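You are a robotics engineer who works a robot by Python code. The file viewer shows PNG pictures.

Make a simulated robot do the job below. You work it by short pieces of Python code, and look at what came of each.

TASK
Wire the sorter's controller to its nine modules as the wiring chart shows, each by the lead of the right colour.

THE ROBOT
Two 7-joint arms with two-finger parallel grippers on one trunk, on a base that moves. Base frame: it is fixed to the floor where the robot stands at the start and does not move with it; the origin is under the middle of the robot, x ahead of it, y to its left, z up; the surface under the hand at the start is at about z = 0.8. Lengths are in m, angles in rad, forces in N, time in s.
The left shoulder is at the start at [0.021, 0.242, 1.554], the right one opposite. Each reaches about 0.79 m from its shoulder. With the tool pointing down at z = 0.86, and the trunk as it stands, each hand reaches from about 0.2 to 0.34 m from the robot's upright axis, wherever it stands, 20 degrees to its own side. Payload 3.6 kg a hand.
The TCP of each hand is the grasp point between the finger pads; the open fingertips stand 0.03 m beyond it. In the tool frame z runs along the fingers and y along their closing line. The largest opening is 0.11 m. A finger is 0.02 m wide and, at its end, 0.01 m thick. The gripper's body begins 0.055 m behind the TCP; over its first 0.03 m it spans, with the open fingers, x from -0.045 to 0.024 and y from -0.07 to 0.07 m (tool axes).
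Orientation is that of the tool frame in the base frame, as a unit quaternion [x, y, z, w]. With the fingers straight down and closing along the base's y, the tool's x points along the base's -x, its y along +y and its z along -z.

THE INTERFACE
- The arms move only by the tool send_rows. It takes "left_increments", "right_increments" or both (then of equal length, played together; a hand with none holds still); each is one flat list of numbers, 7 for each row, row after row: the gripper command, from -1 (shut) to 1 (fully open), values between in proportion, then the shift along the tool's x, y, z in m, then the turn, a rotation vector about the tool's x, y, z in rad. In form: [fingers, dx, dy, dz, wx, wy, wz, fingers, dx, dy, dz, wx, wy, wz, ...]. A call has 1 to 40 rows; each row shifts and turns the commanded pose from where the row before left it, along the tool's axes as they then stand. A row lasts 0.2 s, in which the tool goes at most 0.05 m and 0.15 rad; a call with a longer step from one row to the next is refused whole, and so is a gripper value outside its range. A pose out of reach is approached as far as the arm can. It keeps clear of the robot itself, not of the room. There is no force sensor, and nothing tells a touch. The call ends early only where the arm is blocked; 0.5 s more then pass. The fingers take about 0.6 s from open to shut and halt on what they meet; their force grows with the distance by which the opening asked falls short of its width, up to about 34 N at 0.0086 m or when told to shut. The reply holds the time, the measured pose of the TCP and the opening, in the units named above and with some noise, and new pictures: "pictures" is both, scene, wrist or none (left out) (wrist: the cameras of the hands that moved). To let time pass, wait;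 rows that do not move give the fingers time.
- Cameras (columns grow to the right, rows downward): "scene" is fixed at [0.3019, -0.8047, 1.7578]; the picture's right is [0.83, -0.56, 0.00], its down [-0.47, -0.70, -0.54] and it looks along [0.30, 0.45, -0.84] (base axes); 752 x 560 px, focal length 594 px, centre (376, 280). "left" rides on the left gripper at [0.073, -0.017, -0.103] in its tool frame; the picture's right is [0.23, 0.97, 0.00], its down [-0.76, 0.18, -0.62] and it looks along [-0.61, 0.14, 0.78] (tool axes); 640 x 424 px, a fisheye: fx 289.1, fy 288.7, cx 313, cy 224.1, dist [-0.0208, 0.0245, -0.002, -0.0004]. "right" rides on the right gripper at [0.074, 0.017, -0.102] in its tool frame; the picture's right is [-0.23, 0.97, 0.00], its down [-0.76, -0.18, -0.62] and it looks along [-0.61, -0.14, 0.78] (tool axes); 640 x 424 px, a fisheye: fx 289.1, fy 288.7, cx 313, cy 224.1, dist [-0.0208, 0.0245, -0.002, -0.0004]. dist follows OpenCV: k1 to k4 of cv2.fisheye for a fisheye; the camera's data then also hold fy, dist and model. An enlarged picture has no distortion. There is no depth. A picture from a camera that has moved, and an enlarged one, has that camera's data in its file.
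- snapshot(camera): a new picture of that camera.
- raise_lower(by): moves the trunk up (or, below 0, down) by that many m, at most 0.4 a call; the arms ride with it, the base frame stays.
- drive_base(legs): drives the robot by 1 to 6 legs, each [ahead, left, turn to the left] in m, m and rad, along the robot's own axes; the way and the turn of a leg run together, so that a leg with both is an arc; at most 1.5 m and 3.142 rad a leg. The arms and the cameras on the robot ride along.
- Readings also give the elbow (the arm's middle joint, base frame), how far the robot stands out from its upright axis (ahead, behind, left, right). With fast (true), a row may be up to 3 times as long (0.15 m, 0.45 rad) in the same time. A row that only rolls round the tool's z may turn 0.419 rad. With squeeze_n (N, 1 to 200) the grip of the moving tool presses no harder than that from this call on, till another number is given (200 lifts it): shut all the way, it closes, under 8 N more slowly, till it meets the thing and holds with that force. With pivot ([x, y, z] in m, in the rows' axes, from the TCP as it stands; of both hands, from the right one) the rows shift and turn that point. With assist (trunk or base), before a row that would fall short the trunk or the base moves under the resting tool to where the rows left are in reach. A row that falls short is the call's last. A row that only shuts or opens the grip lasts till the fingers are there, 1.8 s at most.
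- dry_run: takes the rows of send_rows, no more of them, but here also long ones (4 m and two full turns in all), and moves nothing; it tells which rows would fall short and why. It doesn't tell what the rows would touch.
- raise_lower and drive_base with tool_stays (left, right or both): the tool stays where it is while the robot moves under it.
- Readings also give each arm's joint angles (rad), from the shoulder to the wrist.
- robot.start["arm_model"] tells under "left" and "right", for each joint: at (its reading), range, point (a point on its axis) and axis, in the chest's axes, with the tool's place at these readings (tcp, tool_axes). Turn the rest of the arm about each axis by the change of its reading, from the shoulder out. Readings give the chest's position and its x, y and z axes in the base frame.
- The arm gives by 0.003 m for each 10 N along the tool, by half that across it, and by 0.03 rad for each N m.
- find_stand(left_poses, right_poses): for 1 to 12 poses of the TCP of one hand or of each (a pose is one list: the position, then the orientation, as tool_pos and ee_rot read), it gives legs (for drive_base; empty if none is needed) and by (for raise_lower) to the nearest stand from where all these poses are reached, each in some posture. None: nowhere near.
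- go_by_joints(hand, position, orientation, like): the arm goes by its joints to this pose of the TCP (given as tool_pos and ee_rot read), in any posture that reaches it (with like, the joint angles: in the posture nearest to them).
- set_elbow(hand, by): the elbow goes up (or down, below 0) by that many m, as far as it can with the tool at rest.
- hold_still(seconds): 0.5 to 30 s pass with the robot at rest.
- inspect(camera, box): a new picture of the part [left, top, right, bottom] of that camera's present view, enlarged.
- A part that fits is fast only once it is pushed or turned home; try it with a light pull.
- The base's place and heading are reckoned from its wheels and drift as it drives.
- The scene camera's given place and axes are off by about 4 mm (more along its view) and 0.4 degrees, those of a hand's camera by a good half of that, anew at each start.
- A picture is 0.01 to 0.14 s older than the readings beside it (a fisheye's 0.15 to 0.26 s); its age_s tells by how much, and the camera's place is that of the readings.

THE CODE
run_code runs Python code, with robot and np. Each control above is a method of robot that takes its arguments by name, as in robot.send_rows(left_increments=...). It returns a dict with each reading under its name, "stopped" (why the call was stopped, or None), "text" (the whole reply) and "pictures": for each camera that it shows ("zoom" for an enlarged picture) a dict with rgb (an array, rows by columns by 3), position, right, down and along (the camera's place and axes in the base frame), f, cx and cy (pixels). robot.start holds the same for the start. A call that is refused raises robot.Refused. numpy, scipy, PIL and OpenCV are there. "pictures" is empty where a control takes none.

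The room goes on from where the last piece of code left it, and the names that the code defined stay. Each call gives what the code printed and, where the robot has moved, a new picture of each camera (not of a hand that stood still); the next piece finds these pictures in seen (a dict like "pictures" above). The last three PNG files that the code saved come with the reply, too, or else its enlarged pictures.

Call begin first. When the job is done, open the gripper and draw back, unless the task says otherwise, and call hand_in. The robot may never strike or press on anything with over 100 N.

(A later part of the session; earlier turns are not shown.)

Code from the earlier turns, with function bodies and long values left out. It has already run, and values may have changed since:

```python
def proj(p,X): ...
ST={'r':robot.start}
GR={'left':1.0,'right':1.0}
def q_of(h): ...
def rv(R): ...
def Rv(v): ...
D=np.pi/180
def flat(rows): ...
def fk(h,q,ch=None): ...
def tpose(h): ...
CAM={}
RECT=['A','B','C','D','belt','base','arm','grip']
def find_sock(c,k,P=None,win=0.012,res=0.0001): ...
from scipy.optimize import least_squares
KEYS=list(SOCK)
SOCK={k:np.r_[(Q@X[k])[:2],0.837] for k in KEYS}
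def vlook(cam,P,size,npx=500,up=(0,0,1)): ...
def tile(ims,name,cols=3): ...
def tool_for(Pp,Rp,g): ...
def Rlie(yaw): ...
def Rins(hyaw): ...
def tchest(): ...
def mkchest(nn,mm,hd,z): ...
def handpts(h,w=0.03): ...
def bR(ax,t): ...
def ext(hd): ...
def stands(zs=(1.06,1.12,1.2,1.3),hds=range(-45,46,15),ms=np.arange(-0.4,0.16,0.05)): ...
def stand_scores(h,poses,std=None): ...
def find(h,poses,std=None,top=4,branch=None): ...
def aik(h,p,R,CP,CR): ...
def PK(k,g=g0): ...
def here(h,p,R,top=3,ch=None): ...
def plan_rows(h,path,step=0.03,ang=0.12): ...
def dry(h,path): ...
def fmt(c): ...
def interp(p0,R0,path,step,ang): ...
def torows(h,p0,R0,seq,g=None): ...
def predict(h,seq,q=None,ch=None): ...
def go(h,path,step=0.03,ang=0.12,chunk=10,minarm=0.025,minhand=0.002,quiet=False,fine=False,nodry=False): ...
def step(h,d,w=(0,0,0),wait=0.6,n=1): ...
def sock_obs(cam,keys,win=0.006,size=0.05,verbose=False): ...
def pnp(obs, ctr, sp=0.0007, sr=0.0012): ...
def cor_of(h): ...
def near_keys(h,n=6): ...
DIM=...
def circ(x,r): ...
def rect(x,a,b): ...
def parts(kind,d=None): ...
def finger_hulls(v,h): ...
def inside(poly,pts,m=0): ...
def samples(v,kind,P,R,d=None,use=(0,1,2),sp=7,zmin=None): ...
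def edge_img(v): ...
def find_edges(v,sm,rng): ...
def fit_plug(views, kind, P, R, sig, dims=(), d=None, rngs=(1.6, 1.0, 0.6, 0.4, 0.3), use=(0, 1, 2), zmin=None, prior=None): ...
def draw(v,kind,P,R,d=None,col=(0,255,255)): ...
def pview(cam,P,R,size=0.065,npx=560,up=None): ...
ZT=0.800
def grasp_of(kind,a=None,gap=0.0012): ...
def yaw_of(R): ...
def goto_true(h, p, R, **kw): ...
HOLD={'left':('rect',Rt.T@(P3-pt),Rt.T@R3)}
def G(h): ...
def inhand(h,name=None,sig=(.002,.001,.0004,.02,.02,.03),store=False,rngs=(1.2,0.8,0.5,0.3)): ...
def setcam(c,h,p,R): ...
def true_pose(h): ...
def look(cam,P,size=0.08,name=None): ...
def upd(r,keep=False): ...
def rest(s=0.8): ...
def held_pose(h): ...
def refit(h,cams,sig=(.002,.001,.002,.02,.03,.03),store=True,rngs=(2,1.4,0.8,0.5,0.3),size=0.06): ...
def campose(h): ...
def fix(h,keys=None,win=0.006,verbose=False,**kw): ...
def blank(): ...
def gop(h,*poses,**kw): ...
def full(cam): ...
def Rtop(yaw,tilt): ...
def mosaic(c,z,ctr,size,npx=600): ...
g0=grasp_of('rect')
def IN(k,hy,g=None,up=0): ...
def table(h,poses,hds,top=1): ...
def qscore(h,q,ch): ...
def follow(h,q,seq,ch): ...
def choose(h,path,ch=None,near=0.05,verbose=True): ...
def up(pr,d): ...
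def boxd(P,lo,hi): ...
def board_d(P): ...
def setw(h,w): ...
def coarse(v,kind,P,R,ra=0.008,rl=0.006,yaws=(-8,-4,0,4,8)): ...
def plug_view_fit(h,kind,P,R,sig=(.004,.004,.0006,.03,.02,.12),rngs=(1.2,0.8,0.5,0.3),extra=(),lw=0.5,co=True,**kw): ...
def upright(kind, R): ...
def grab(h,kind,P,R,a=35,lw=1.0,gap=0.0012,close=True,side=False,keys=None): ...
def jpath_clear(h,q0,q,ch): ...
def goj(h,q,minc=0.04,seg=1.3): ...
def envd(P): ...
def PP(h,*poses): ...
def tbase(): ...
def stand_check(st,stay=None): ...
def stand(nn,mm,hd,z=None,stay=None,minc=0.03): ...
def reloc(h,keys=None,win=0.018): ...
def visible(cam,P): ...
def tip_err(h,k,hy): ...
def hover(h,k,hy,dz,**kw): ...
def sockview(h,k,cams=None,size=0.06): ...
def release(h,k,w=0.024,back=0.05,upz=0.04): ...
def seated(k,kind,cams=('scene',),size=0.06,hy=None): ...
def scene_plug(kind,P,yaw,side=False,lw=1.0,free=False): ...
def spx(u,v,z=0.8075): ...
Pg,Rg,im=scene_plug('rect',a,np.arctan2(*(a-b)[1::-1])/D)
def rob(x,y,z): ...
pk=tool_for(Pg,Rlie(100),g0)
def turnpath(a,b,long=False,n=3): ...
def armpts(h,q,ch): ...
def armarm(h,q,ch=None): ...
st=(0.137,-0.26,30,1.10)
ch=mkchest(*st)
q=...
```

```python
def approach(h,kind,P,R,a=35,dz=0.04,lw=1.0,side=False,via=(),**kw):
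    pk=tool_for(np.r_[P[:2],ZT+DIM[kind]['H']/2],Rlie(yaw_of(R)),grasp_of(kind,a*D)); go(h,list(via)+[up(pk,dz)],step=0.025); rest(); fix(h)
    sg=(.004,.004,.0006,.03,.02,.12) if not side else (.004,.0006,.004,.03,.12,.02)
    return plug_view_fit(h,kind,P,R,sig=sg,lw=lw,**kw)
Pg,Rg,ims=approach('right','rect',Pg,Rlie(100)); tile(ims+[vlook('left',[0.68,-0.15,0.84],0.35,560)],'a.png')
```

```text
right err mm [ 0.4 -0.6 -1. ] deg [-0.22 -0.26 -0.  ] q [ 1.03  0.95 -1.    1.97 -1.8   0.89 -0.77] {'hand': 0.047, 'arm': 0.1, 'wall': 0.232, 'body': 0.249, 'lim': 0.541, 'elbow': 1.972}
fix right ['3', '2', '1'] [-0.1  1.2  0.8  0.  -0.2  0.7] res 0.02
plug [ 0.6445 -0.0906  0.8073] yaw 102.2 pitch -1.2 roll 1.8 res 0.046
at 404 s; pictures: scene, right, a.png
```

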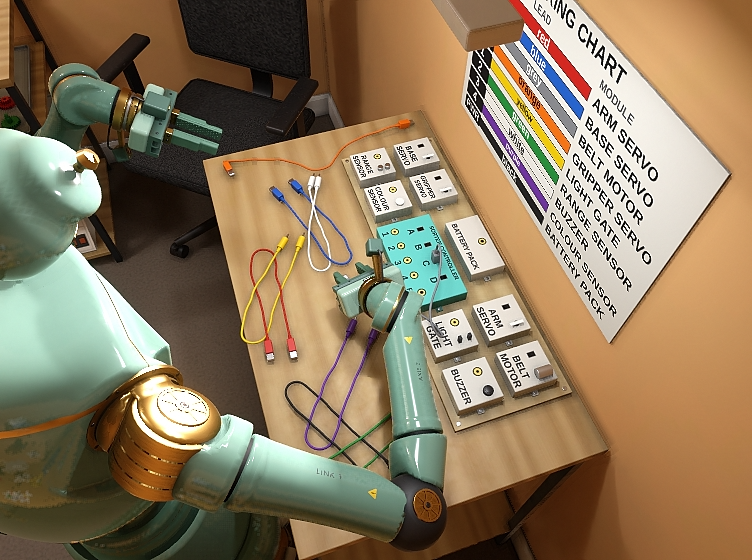

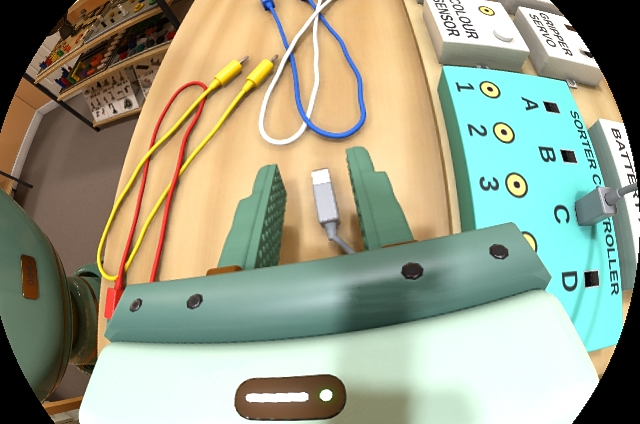

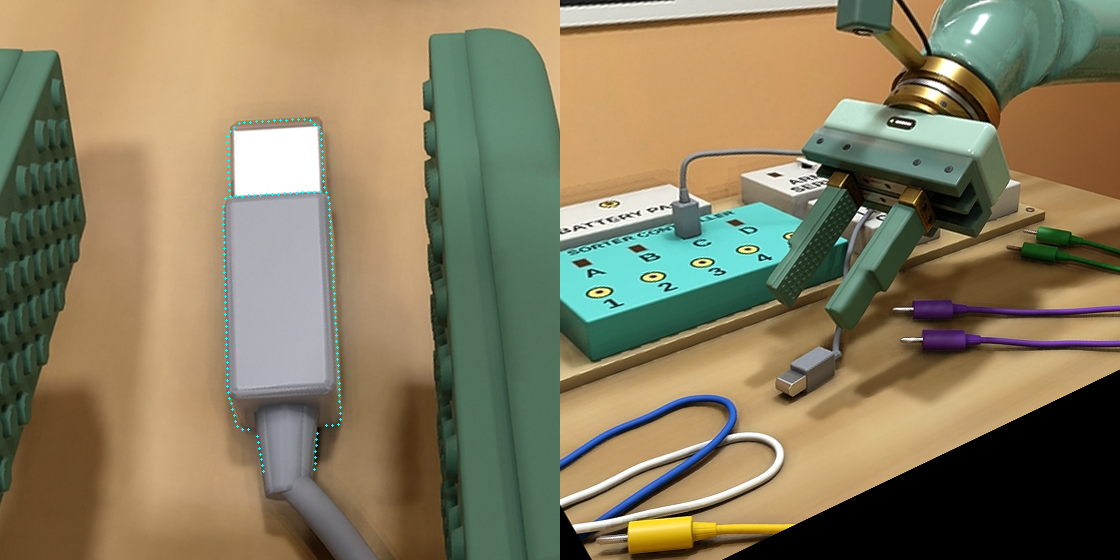

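```python
tile(grab('right','rect',Pg,Rg)+[vlook('left',Pg,0.12,560)],'a.png')
```

```text
fix right ['3', '2', '1'] [-0.6  0.8 -1.3 -0.2  0.3 -0.1] res 0.02
plug [ 0.6447 -0.0906  0.8072] yaw 101.8 pitch -1.8 roll 0.9 res 0.027
right err mm [-0.9  0.8 -0.3] deg [-0.2  -0.13  0.2 ] q [ 0.97  0.92 -1.02  1.89 -1.75  0.86 -0.92] {'hand': 0.017, 'arm': 0.063, 'wall': 0.227, 'body': 0.244, 'lim': 0.625, 'elbow': 1.888}
fix right ['3', '2'] [ 0.5  0.8  0.1 -0.  -0.  -0. ] res 0.02
off target mm [ 0.6 -0.6 -0.7]
fix right ['3', '2'] [ 0.8 -0.8  0.9  0.1 -0.2 -0.1] res 0.02
plug [ 0.6443 -0.0913  0.8071] yaw 102.4 pitch -2.0 roll 0.9 res 0.024
width 0.0117 in tool [ 0.0025 -0.0005  0.0373] nominal [0.0032 0.     0.0378] axis [ 0.5436 -0.0128  0.8392] nominal [0.5736 0.     0.8192]
at 410 s; pictures: scene, right, a.png
```

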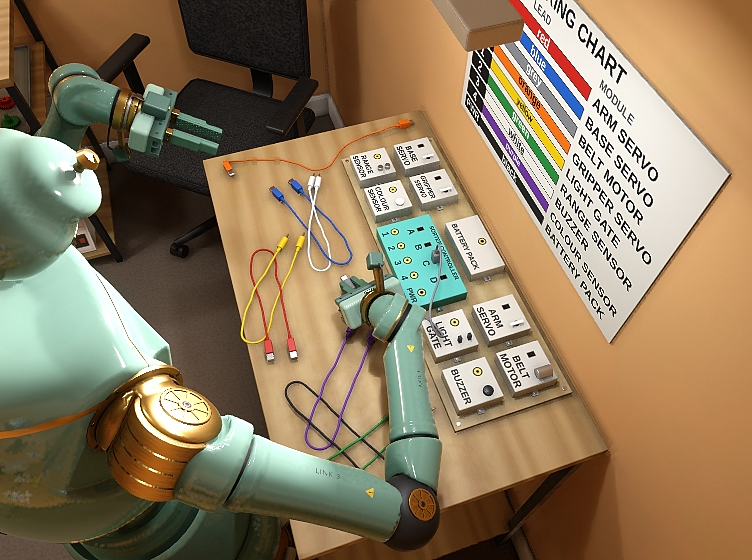

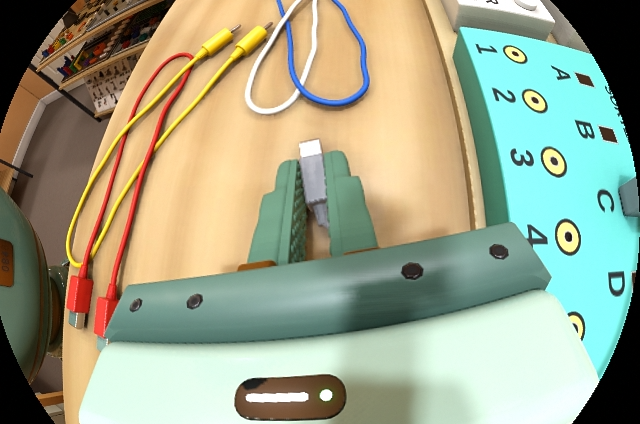

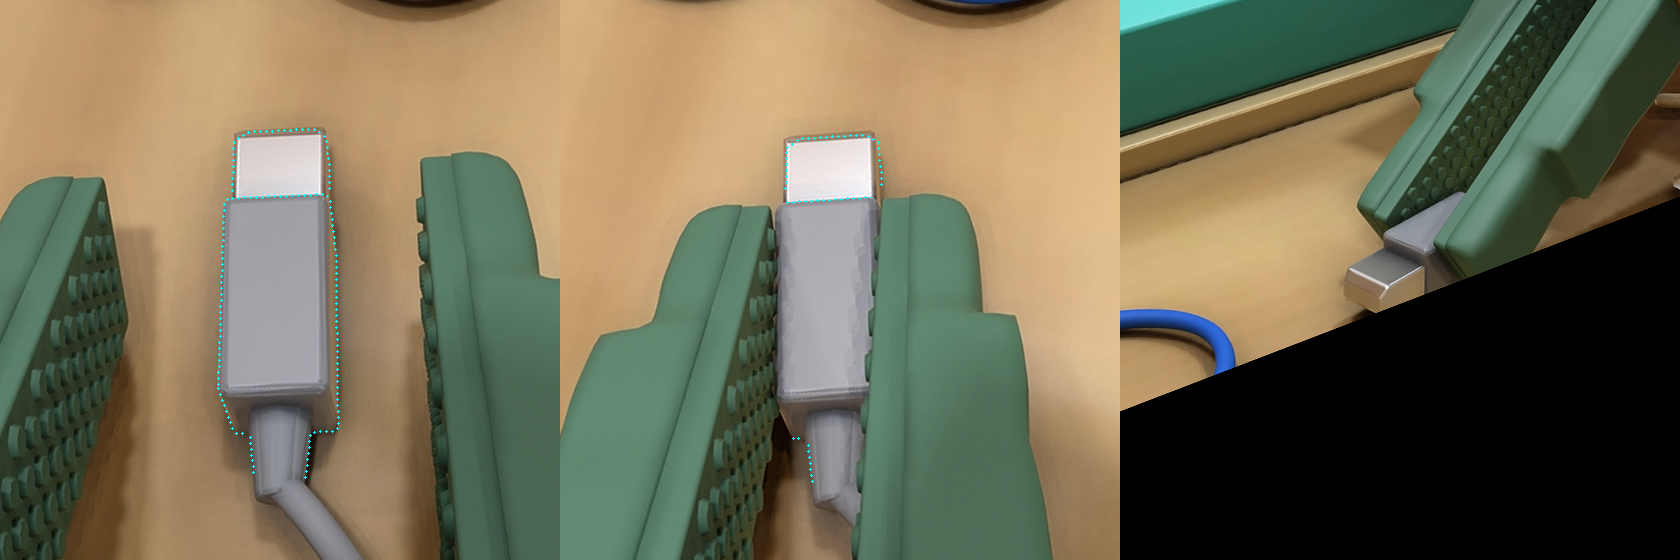

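```python
k_,Pt,Rt=HOLD['right']; Rn=grasp_of('rect')[1]; HOLD['right']=(k_,np.array([Pt[0],0,Pt[2]]),Rn)
Pp,Rp=held_pose('right')
gop('right',(Pp+[0,0,0.03],Rp),([0.66,-0.12,0.93],Rp),([0.70,-0.17,1.03],Rp),step=0.015)
tp=turnpath(tpose('right'),tool_for(np.array([0.75,-0.24,1.08]),Rins(90),G('right')),long=None,n=4)
w=rv(tpose('right')[1].T@tp[-1][1]); print(w/D)
for lg in(False,True):
    tp=turnpath(tpose('right'),tool_for(np.array([0.75,-0.24,1.08]),Rins(90),G('right')),lg,n=4); pr=predict('right',interp(*tpose('right'),tp,0.04,0.15)); print(lg,pr)
    if pr[0] and pr[2]['lim']>0.1: TPs=tp
go('right',TPs[:2],ang=0.1); rest(); a=vlook('left',[0.75,-0.2,0.97],0.45,700)
go('right',TPs[2:],ang=0.1); rest(); b=vlook('left',[0.75,-0.2,0.97],0.45,700)
tile([a,b],'a.png')
```

```text
right err mm [ 1.5 -2.5  0. ] deg [-0.09 -0.11 -0.09] q [ 1.36  1.13 -0.79  1.87 -1.5   1.38 -1.01] {'hand': 0.171, 'arm': 0.192, 'wall': 0.171, 'body': 0.267, 'lim': 0.639, 'elbow': 1.874}
[  29.6891  -12.0792 -168.5981]
False (False, array([ 2.9371,  1.0067, -2.5356,  2.1925, -1.7387,  0.7341, -2.972 ]), {'hand': 0.134, 'arm': 0.189, 'wall': 0.134, 'body': 0.256, 'lim': 0.03, 'elbow': 1.63})
True (True, array([ 1.7381,  1.0753, -0.9011,  1.6841, -1.9255,  1.9756,  2.1212]), {'hand': 0.136, 'arm': 0.172, 'wall': 0.158, 'body': 0.265, 'lim': 0.551, 'elbow': 1.684})
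right err mm [-1.5  2.3  0.6] deg [-0.16 -0.04  0.15] q [ 1.46  1.21 -0.78  1.96 -1.73  1.4   0.81] {'hand': 0.138, 'arm': 0.212, 'wall': 0.199, 'body': 0.271, 'lim': 0.551, 'elbow': 1.962}
right err mm [ 1.  -0.2 -0.6] deg [ 0.16 -0.15  0.01] q [ 1.73  1.08 -0.9   1.69 -1.92  1.97  2.12] {'hand': 0.15, 'arm': 0.173, 'wall': 0.158, 'body': 0.265, 'lim': 0.825, 'elbow': 1.688}
at 425 s; pictures: scene, right, a.png
```

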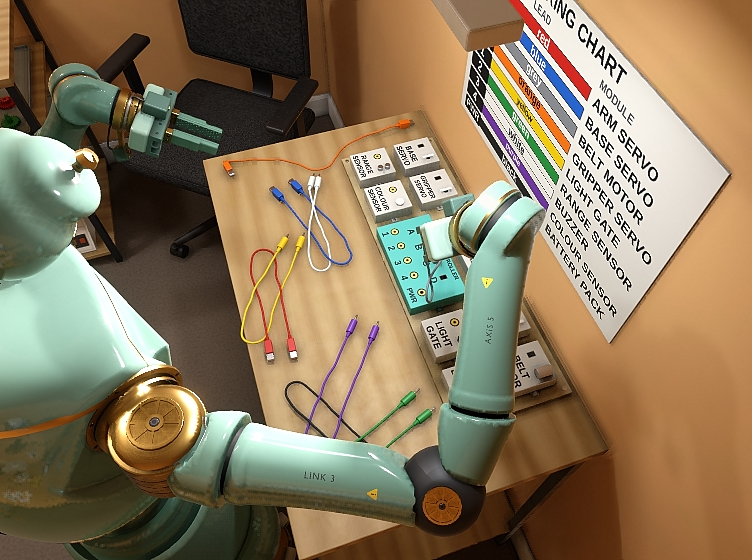

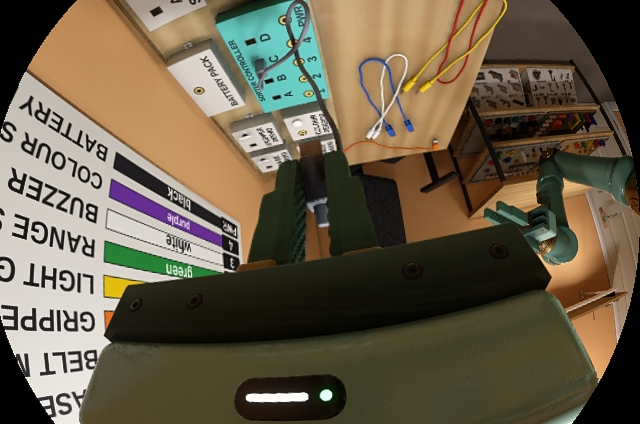

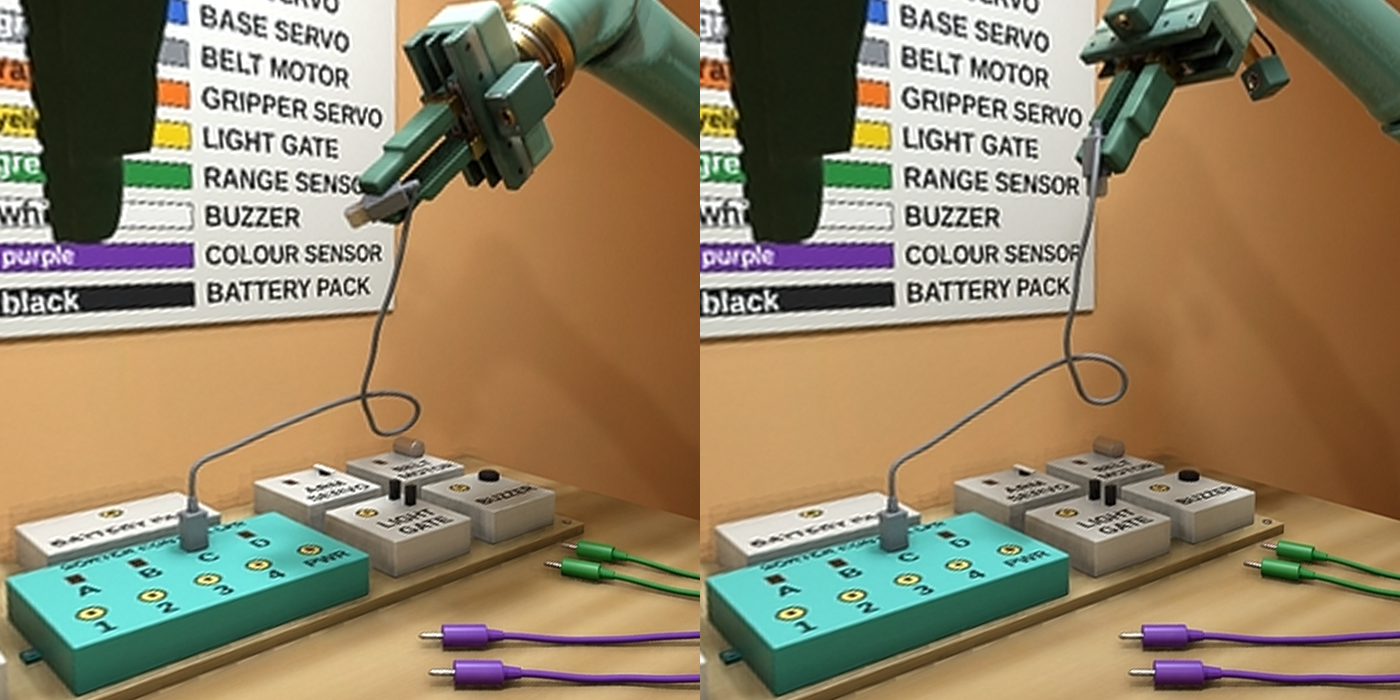

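```python
setw('left',0.11)
gop('right',([0.84,-0.32,1.0],Rins(90)),(SOCK['belt']+[-0.02,0,0.045],Rins(90)),step=0.015); rest()
fix('right',verbose=True); fix('left',['1','2','col','rng','3','A','base','grip'],verbose=True)
ims=refit('right',['right','left'],sig=(.001,.0005,.001,.01,.03,.01),rngs=(1.5,1.0,0.6,0.4),store=False); tip_err('right','belt',90)
tile(ims+[vlook('left',[0.85,-0.25,0.88],0.35,560)],'a.png')
```

```text
right err mm [ 0.1 -1.  -0.1] deg [-0.41 -0.37 -0.37] q [ 1.38  1.13 -0.97  1.14 -1.79  1.69  1.5 ] {'hand': 0.023, 'arm': 0.181, 'wall': 0.032, 'body': 0.266, 'lim': 1.068, 'elbow': 1.143}
belt 0.92 [-0.5  0.8]; buz 0.95 [-0.7  0.6]; arm 0 None; light 0.54 [-0.8  0.8]; PWR 0.92 [-1.   1.2]; D 0.99 [-1.   2.2]; 
fix right ['buz', 'PWR', 'D'] [ 0.6 -0.1 -0.5 -1.1  1.6 -0.9] res 0.12

fix: no socket seen
refit: shift mm [-1.19  1.02  2.44] turn deg [ 0.1 -0.2 -0.4] res 0.049 in tool [ 0.0038 -0.001   0.0349]
tip off socket mm [-18.46  -1.49  32.93] tilt/turn deg [-0.4 -0.2 -0.5]
at 432 s; pictures: scene, right, left, a.png
```

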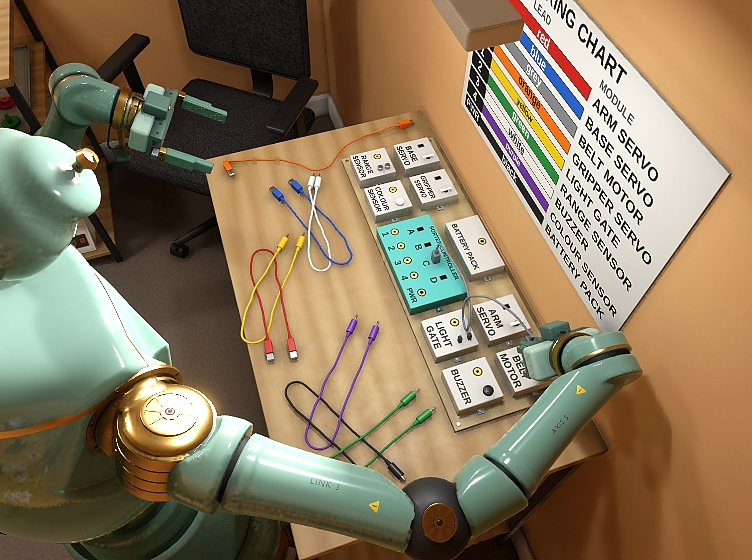

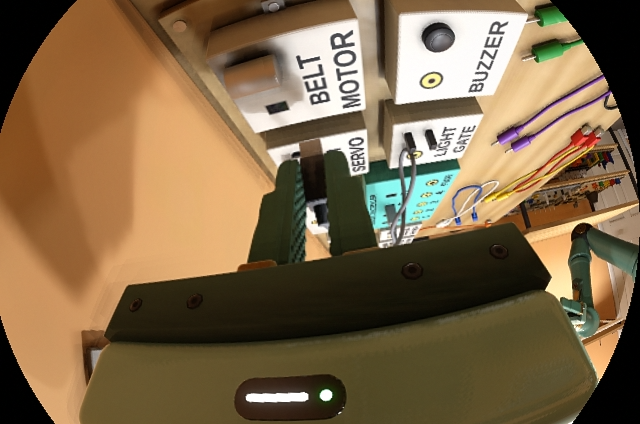

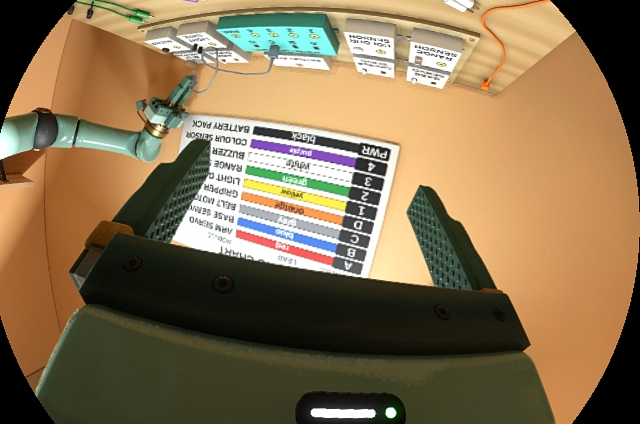

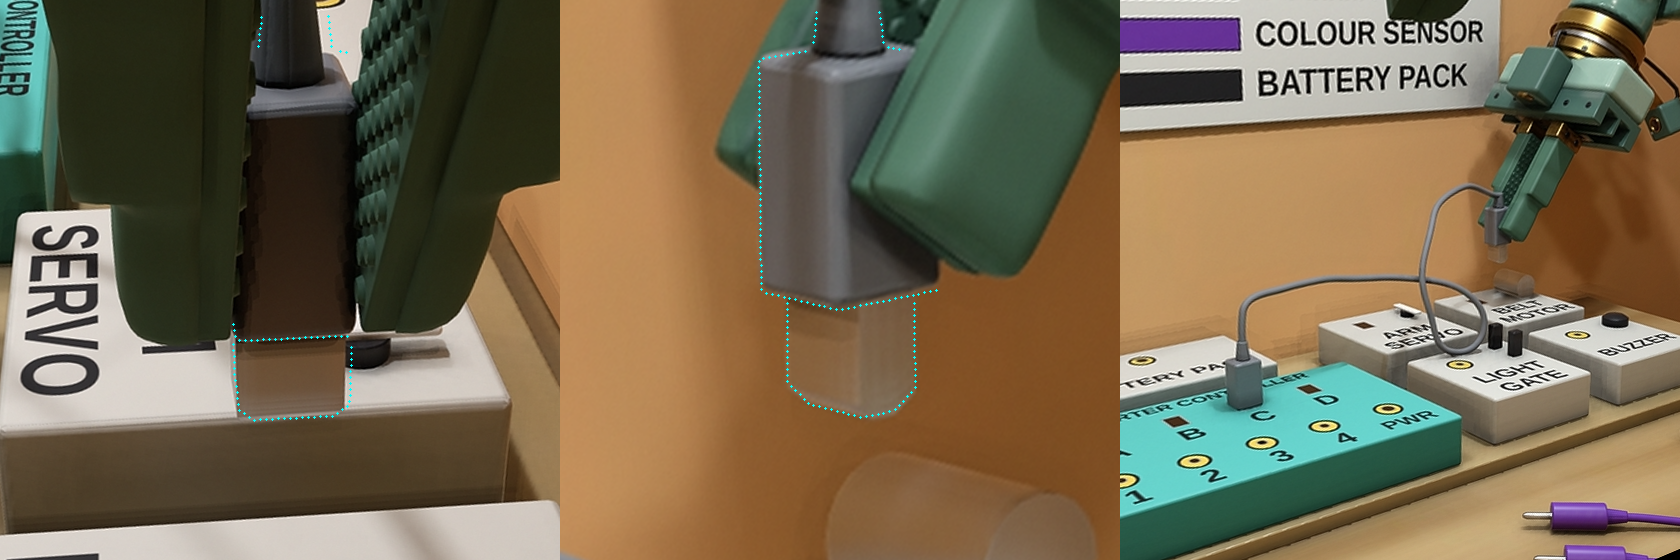

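```python
def visible(cam,P,far=0.42):
    if cam=='scene': return True
    p,R=true_pose(cam); c=setcam(dict(CAM[cam][2]),cam,p,R); u=proj(c,P)
    d=P-c['position']; dist=np.linalg.norm(d); d/=dist; dt=R.T@d
    return 30<u[0]<610 and 15<u[1]<400 and np.arctan2(-dt[0],dt[2])<48*D and d@c['along']>np.cos(55*D) and dist<far and d[2]<-0.22
def sock_obs(cam,keys,win=0.006,size=0.05,verbose=False):
    obs=[]
    for k in keys:
        if not visible(cam,SOCK[k],0.9): continue
        c=look(cam,SOCK[k],size+2*max(0,win-0.006)); X_,sc,im=find_sock(c,k,win=win)
        if verbose: print(k,round(sc,2),None if X_ is None else np.round((X_-SOCK[k])[:2]*1000,1),end='; ')
        if sc>(0.93 if k in RECT else 0.85): obs.append((k,c['position'],(X_-c['position'])/np.linalg.norm(X_-c['position'])))
    if verbose: print()
    return obs
fix('right',['belt','buz','PWR','D','4'],verbose=True); fix('left',['1','3','PWR','col','rng','A','D','grip','arm','buz','batt'],win=0.01,verbose=True)
ims=refit('right',['right','left'],sig=(.001,.0005,.001,.01,.03,.01),rngs=(1.5,1.0,0.6,0.4),store=False)
tile(ims,'a.png')
```

```text
belt 0.92 [-0.5  0.8]; buz 0.95 [-0.7  0.6]; PWR 0.92 [-1.   1.2]; D 0.99 [-1.   2.2]; 4 0.96 [-1.   1.3]; 
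fix right ['buz', 'PWR', 'D', '4'] [ 0.7 -0.2 -0.6 -0.6  2.  -0.9] res 0.19
1 0.98 [ 0.3 -0.4]; 3 0.98 [ 0.4 -0.7]; PWR 0.92 [ 0.8 -1. ]; col 0.96 [0.6 0. ]; rng 0.96 [0.4 0.3]; A 0.99 [ 1.7 -0.8]; D 0.99 [ 1.8 -1.6]; grip 0.98 [ 1.9 -0.1]; arm 0.97 [ 2.9 -2.5]; buz 0.94 [ 1.2 -2.1]; batt 0.91 [ 1.6 -0.9]; 
fix left ['1', '3', 'PWR', 'col', 'rng', 'A', 'D', 'grip', 'arm', 'buz', 'batt'] [ 1.7 -0.2  0.2  0.6  2.8 -0.3] res 0.27
refit: shift mm [-0.46  0.57  1.41] turn deg [-0.  -0.7  0.1] res 0.047 in tool [ 0.0034 -0.0006  0.0361]
at 432 s; pictures: a.png
```

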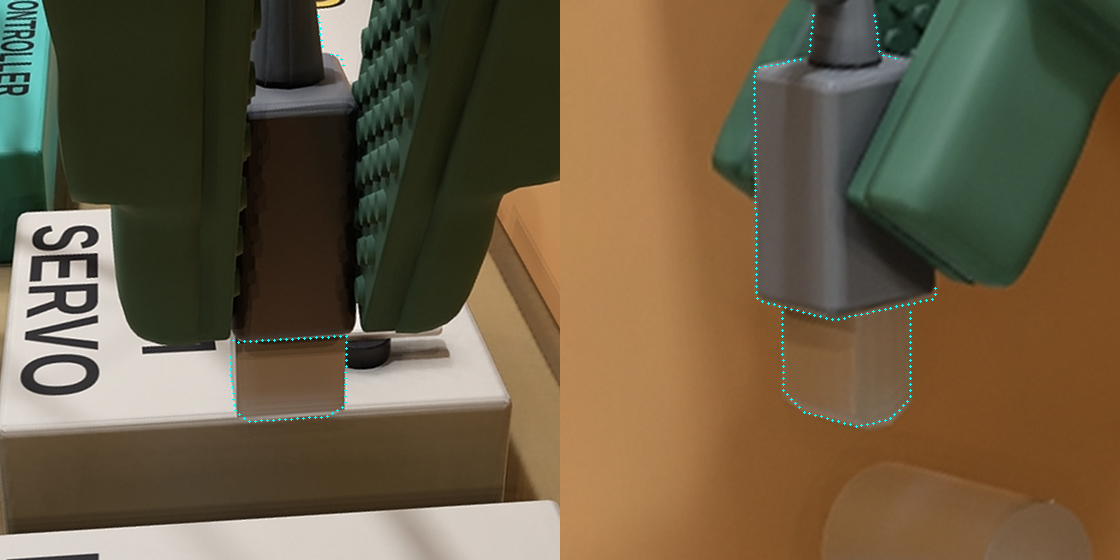

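```python
MARK={k:SOCK[k]+[0,0,0.0003 if k in RECT else -0.0001] for k in KEYS}
def sock_obs(cam,keys,win=0.006,size=0.05,verbose=False):
    obs=[]
    for k in keys:
        if not visible(cam,SOCK[k],0.9): continue
        c=look(cam,SOCK[k],size+2*max(0,win-0.006)); X_,sc,im=find_sock(c,k,P=MARK[k],win=win)
        if verbose: print(k,round(sc,2),None if X_ is None else np.round((X_-MARK[k])[:2]*1000,1),end='; ')
        if sc>(0.915 if k in RECT else 0.85): obs.append((k,c['position'],(X_-c['position'])/np.linalg.norm(X_-c['position'])))
    if verbose: print()
    return obs
def pnp(obs,ctr,sp=0.0007,sr=0.0012):
    Pk=np.array([MARK[k] for k,o,d in obs]); O=np.array([o for k,o,d in obs]); Dd=np.array([d for k,o,d in obs])
    def res(x):
        Q=Rv(x[3:]); return np.r_[np.cross(Pk-(ctr+(O-ctr)@Q.T+x[:3]),Dd@Q.T).ravel()/0.00006,x[:3]/sp,x[3:]/sr]
    s=least_squares(res,np.zeros(6),x_scale=1e-3,loss='soft_l1',f_scale=2); return s.x,np.abs(s.fun[:-6]).max()*0.06
fix('right',['belt','buz','PWR','D','4'],verbose=True); fix('left',['1','3','PWR','col','rng','A','D','grip','arm','buz','batt'],win=0.01)
ims=refit('right',['right','left'],sig=(.001,.0005,.001,.01,.02,.01),rngs=(1.2,0.8,0.5,0.4))
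e=hover('right','belt',90,0.016,step=0.006,minhand=0.0015)
tile(ims+sockview('right','belt',('right','left')),'a.png',2)
```

```text
belt 0.93 [-0.6  0.5]; buz 0.95 [-0.8  0.7]; PWR 0.91 [-1.1  1.4]; D 0.99 [-0.9  1.4]; 4 0.96 [-1.1  1.6]; 
fix right ['belt', 'buz', 'PWR', 'D', '4'] [ 0.5 -0.3 -0.2 -0.4 -1.2 -0.5] res 0.04
fix left ['1', '3', 'PWR', 'col', 'rng', 'A', 'D', 'grip', 'arm', 'buz', 'batt'] [ 1.2 -0.3 -0.5  0.6  0.8 -0.2] res 0.07
refit: shift mm [-0.33  0.53  1.24] turn deg [-0.1 -0.7  0.1] res 0.035 in tool [ 0.0033 -0.0005  0.0363]
fix right ['buz', 'PWR', 'D'] [ 0.4 -0.8  1.2  0.5  0.3 -1.4] res 0.03
tip off socket mm [-1.04 -0.01 16.33] tilt/turn deg [-0.3  0.1 -0.1]
at 434 s; pictures: scene, right, a.png
```

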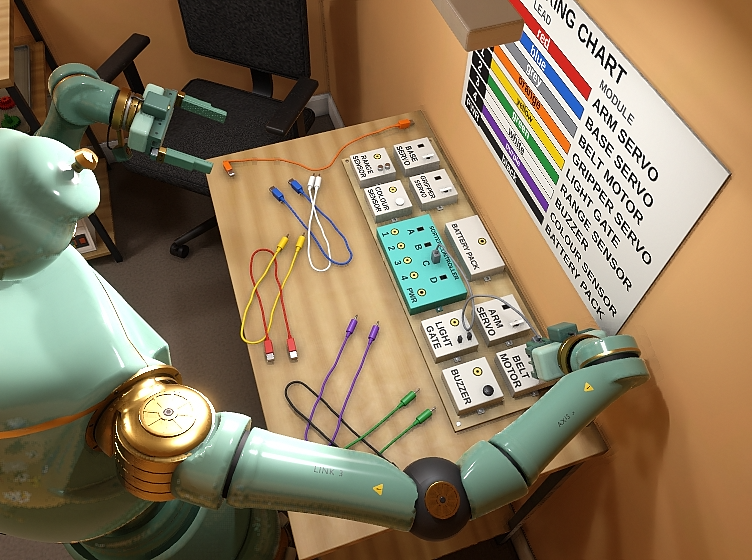

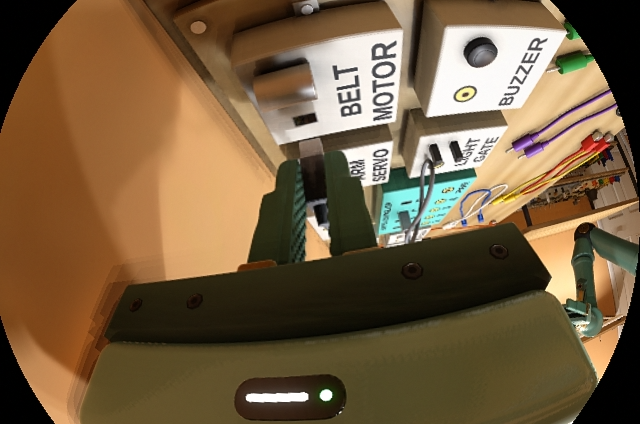

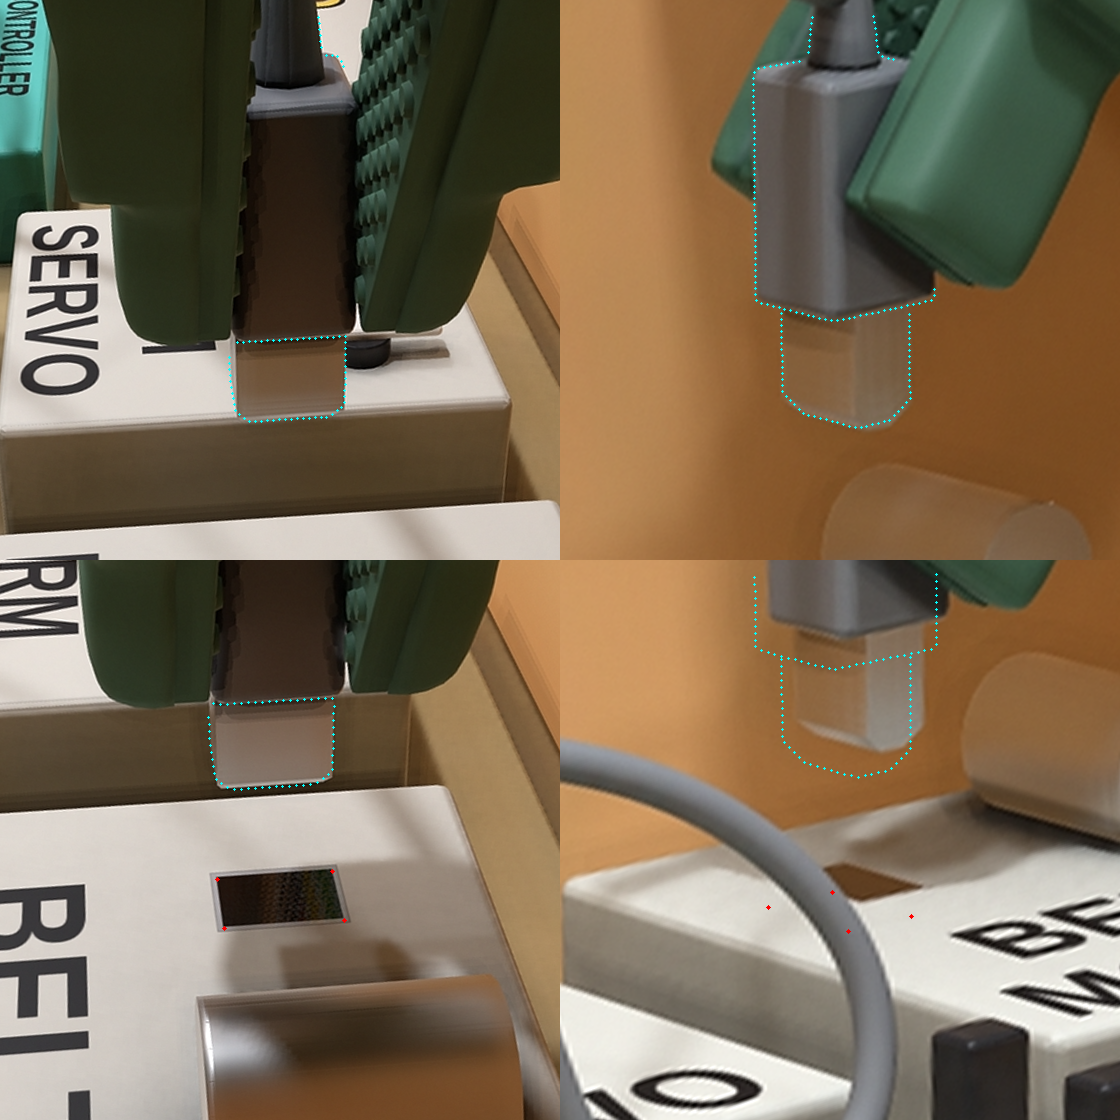

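```python
def align(h,k,hy,keys=None,tol=0.0007,dz=0.003):
    l=DIM[HOLD[h][0]]['l']
    for i in range(5):
        if i:
            p,R=true_pose(h); tp=tool_for(SOCK[k]+[0,0,l+dz],Rins(hy),G(h)); d=tp[0]-p; Rr=tpose(h)[1]
            upd(robot.send_rows(**{h+'_increments':flat([[GR[h],*(Rr.T@np.array([0,0,0.003])),0,0,0],[GR[h],*(Rr.T@(d-[0,0,0.003])),*rv(R.T@tp[1])]])}))
        else: goto_true(h,*tool_for(SOCK[k]+[0,0,l+dz],Rins(hy),G(h)),quiet=True,step=0.006,minhand=0.0012)
        rest(0.7); fix(h,keys); e=tip_err(h,k,hy)
        if np.linalg.norm(e[:2])<tol: return e
    raise RuntimeError('not aligned')
def push(h,k,hy,e,keys=None,over=0.005):
    l=DIM[HOLD[h][0]]['l']; cmd=e[2]
    def to(z,n=3):
        nonlocal cmd
        step(h,[0,0,z-cmd],n=n,wait=0.5); cmd=z; fix(h,keys); print('  asked %.1f'%(z*1000),end=' '); return tip_err(h,k,hy)
    e=to(-0.0045,4)
    if e[2]>-0.0024:
        to(0.004); raise RuntimeError('did not enter')
    e=to(-l,4); e=to(-l-over)
    while e[2]>-l+0.0005 and cmd>-l-0.0085: e=to(cmd-0.002)
    zi=e[2]; e=to(-l+0.002); print('  after light pull: moved %.2f mm'%((e[2]-zi)*1000))
    step(h,[0,0,-0.0025],n=2,wait=0); return e
ks=['buz','PWR','D','4','belt']
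e=align('right','belt',90,ks); im=sockview('right','belt',('right',))
push('right','belt',90,e,['buz','PWR','D','4']); rest(); fix('right',['buz','PWR','D','4']); fix('left',['1','3','PWR','col','A','buz'])
tile(im+sockview('right','belt',('right','left')),'a.png')
```

```text
fix right ['buz', 'D', '4'] [ 0.4  0.5 -1.  -1.4  0.2 -1.5] res 0.04
tip off socket mm [-0.07 -1.02  3.85] tilt/turn deg [ 0.1 -0.3 -0.3]
fix right ['buz', 'PWR', 'D', '4'] [ 0.6 -0.8 -0.  -0.7 -0.3 -0.6] res 0.05
tip off socket mm [-0.46  0.31  2.85] tilt/turn deg [ 0.3 -0.2 -0.4]
fix right ['buz', 'PWR', 'D', '4'] [ 1.1  0.2 -0.6 -0.1 -0.2 -0.7] res 0.01
  asked -4.5 tip off socket mm [-0.22 -0.17 -2.16] tilt/turn deg [ 0.1 -0.5 -0. ]
fix right ['buz', 'PWR', 'D', '4'] [ 0.8  0.8  0.5 -1.3 -0.5 -2.5] res 0.02
  asked 4.0 tip off socket mm [-0.88  0.05 -1.57] tilt/turn deg [ 0.2  0.2 -0.1]
Traceback (most recent call last):
  File "code87", line 26, in <module>
    push('right','belt',90,e,['buz','PWR','D','4']); rest(); fix('right',['buz','PWR','D','4']); fix('left',['1','3','PWR','col','A','buz'])
    ~~~~^^^^^^^^^^^^^^^^^^^^^^^^^^^^^^^^^^^^^^^^^^^
  File "code87", line 19, in push
    to(0.004); raise RuntimeError('did not enter')
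               ^^^^^^^^^^^^^^^^^^^^^^^^^^^^^^^^^^^
RuntimeError: did not enter
at 440 s; pictures: scene, right, 1389_zoom.png, 1390_zoom.png, 1391_zoom.png
```

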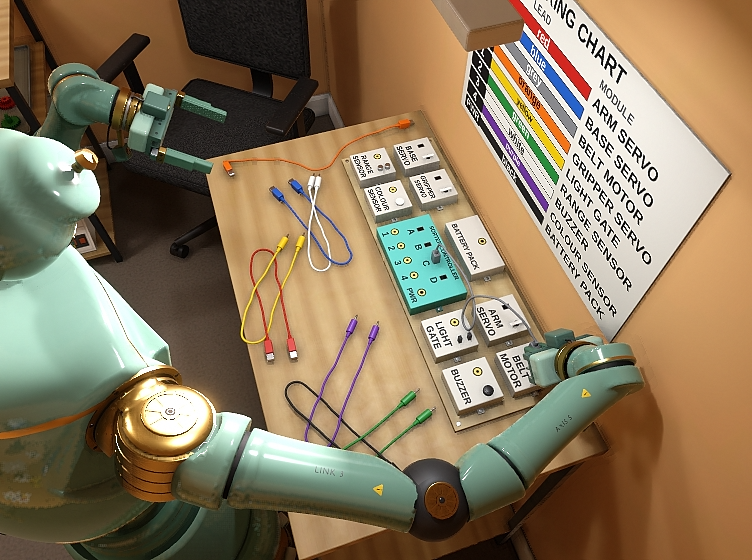

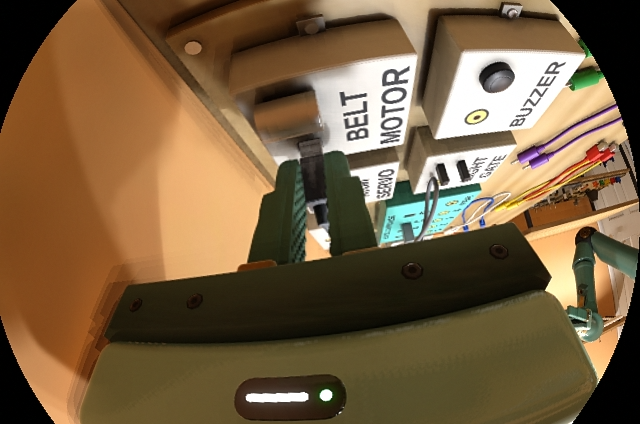

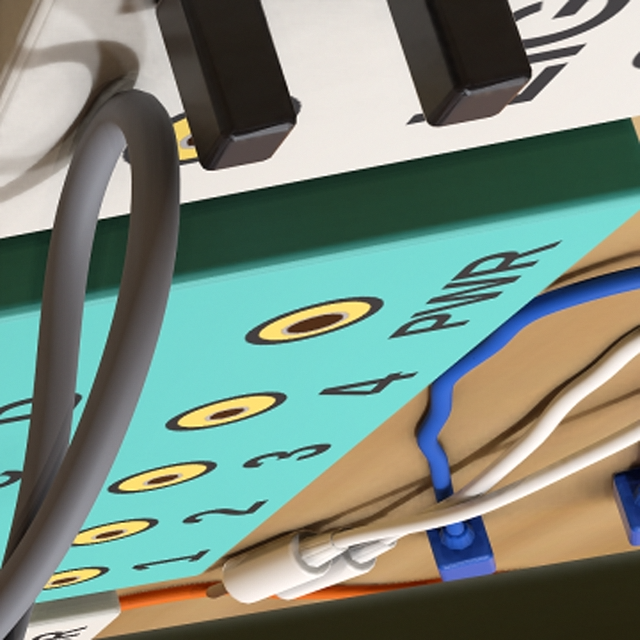

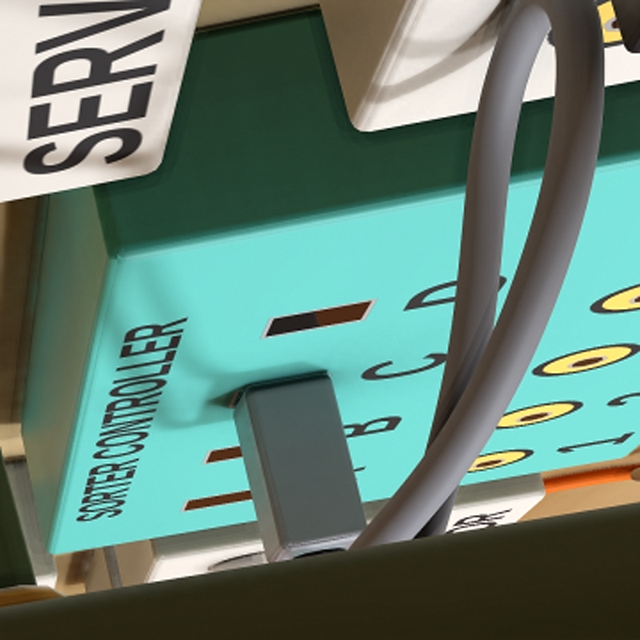

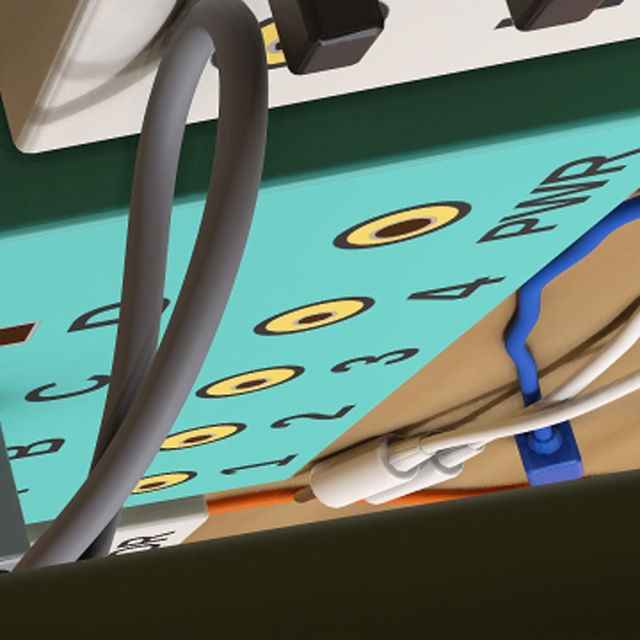

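```python
print(ST['r']['text']); rest(1); print(tpose('right'),true_pose('right')[0]); fix('left',['1','3','PWR','col','A','buz'])
p,R=true_pose('right')
a=vlook('left',p+R@np.array([0,0.05,-0.12]),0.25,600); b=vlook('scene',p+R@np.array([0,0.05,-0.12]),0.25,600)
c=vlook('right',p+R@np.array([0.02,-0.058,-0.07]),0.08,600); d=vlook('right',p+R@np.array([0.02,0.058,-0.07]),0.08,600)
tile([a,b,c,d]+sockview('right','belt',('right','left')),'a.png')
```

```text
clock: 440.3
left_tool_pos: [0.4746, -0.0215, 1.0608]
left_ee_rot: [0.267, 0.8, -0.165, 0.51]
left_width: 0.11
left_joint angles: [0.819, 0.756, -0.138, 2.482, -2.379, 1.607, 2.88]
left_elbow: [0.2085, 0.2159, 0.9224]
right_tool_pos: [0.7674, -0.5939, 0.8799]
right_ee_rot: [-0.575, 0.757, 0.189, 0.245]
right_width: 0.0117
right_joint angles: [1.36, 1.033, -0.981, 0.962, -1.777, 1.663, 1.386]
right_elbow: [0.4475, -0.7013, 1.0322]
trunk travel left (down, up): [-0.213, 0.55]
robot x, y, heading: [0.069, -0.2775, 0.238]
stands out: [0.651, 0.296, 0.528, 0.622]
chest position: [0.149, -0.2609, 1.1024]
chest axes: [[0.9454, 0.2267, -0.2342], [-0.2331, 0.9724, 0.0003], [0.2278, 0.0543, 0.9722]]
(array([ 0.8952, -0.373 ,  0.8819]), array([[-0.0043, -1.    , -0.0046],
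       [-0.8061,  0.0007,  0.5917],
       [-0.5917,  0.0063, -0.8061]])) [ 0.896  -0.3734  0.8796]
fix left ['1', '3', 'PWR', 'col', 'A', 'buz'] [-0.7  1.   0.   0.6 -0.  -0.7] res 0.03
at 441 s; pictures: scene, a.png
```

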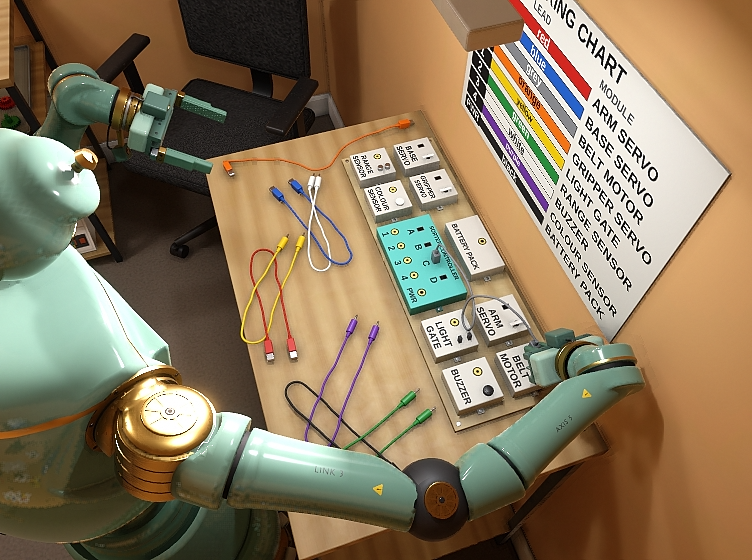

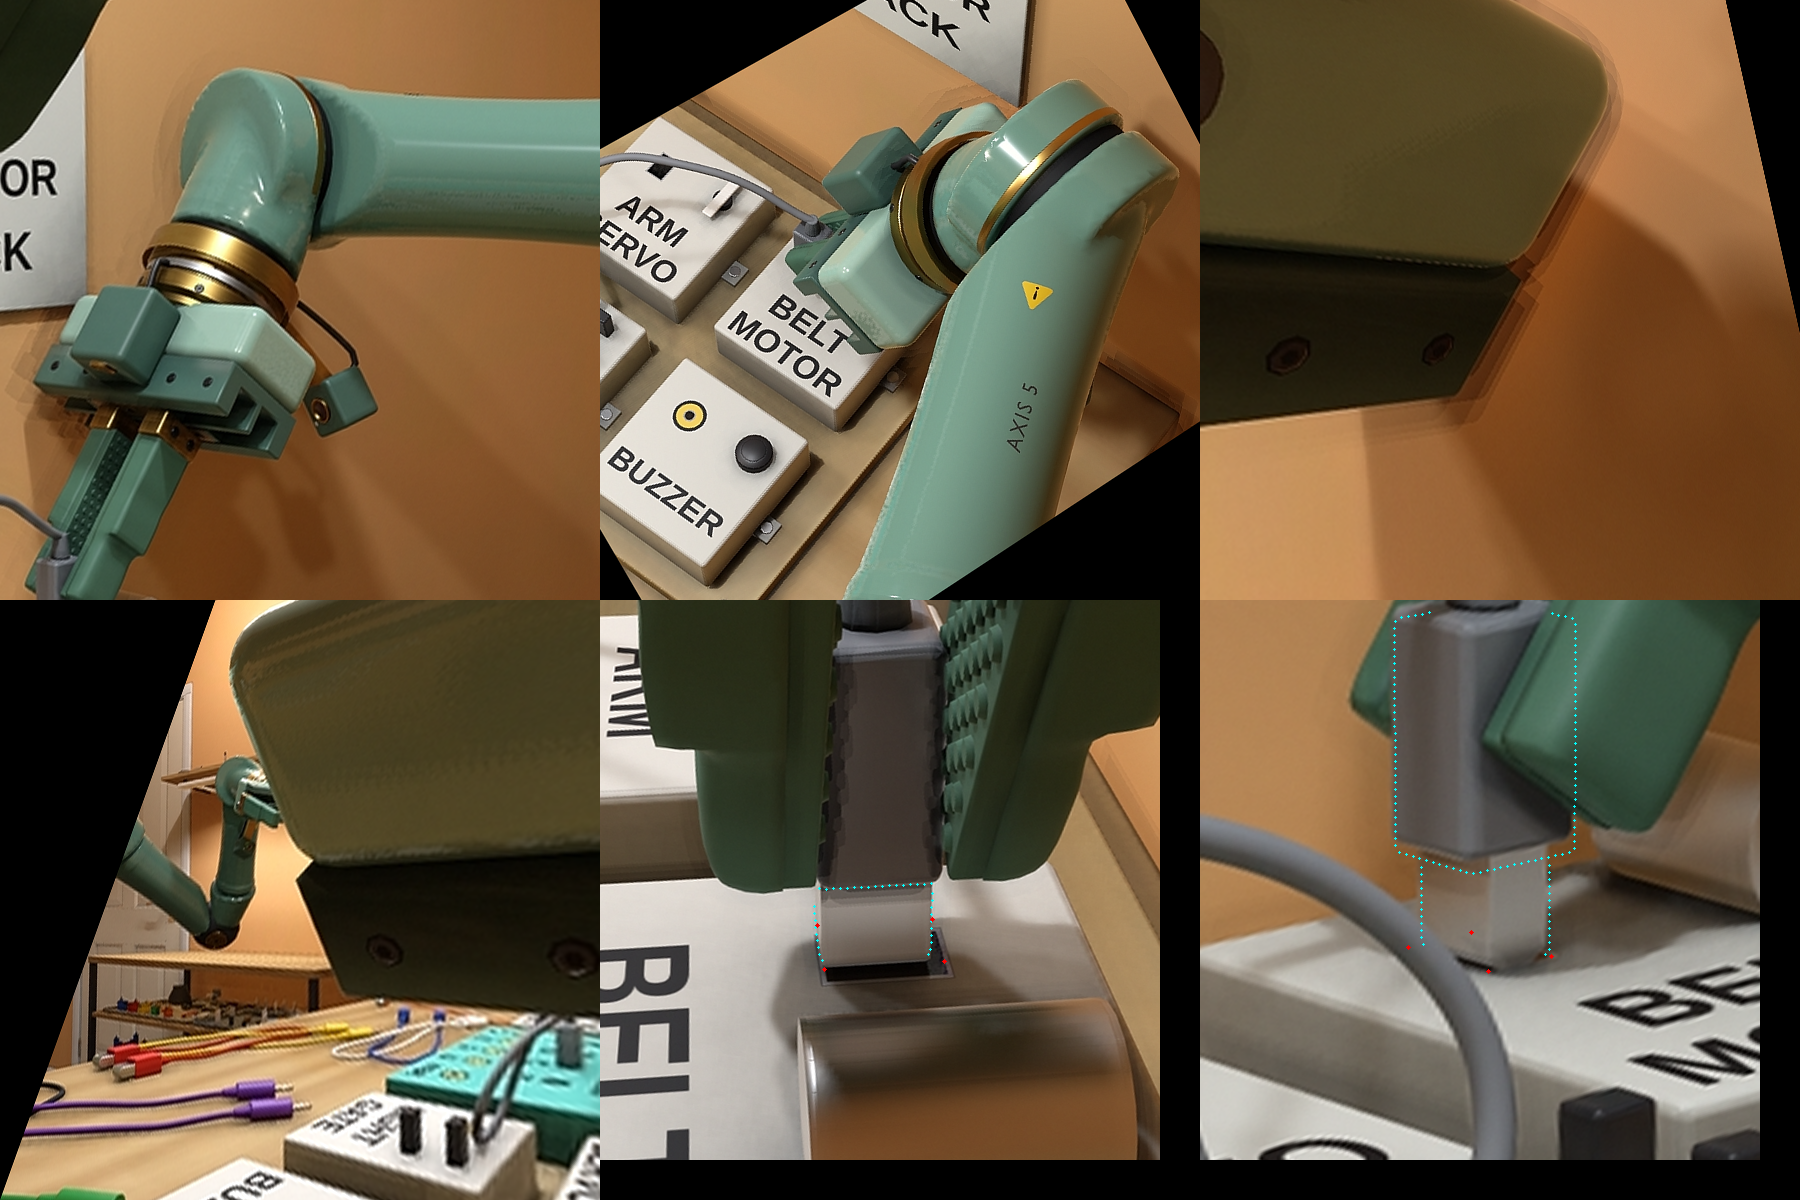

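```python
K2=['buz','PWR','D','4']
fix('right',K2); tip_err('right','belt',90)
for d in([-0.002,0,0],[-0.002,0,0],[0,0,0.003]):
    step('right',d,n=2,wait=1.0); fix('right',K2); print(d,end=' '); tip_err('right','belt',90)
blank()
```

```text
fix right ['buz', 'PWR', 'D', '4'] [ 1.2  0.3 -0.8  0.3 -0.5 -0.2] res 0.01
tip off socket mm [-1.06  0.75 -0.17] tilt/turn deg [ 0.6  0.2 -0. ]
fix right ['buz', 'PWR', 'D', '4'] [-0.4  0.6  0.4  0.4  0.  -0.8] res 0.04
[-0.002, 0, 0] tip off socket mm [-1.33  0.88  2.81] tilt/turn deg [0.2 0.3 0.2]
fix right ['buz', 'PWR', 'D', '4'] [ 0.6 -0.9 -0.  -0.5 -0.4 -1.4] res 0.03
[-0.002, 0, 0] tip off socket mm [-3.5   1.2   2.67] tilt/turn deg [0.2 0.5 0.5]
fix right ['buz', 'PWR', 'D', '4'] [ 0.6  0.7 -0.3 -0.6 -0.2 -2.7] res 0.03
[0, 0, 0.003] tip off socket mm [-3.5   1.02  6.38] tilt/turn deg [0.1 0.4 0.5]
at 447 s; pictures: scene, right
```

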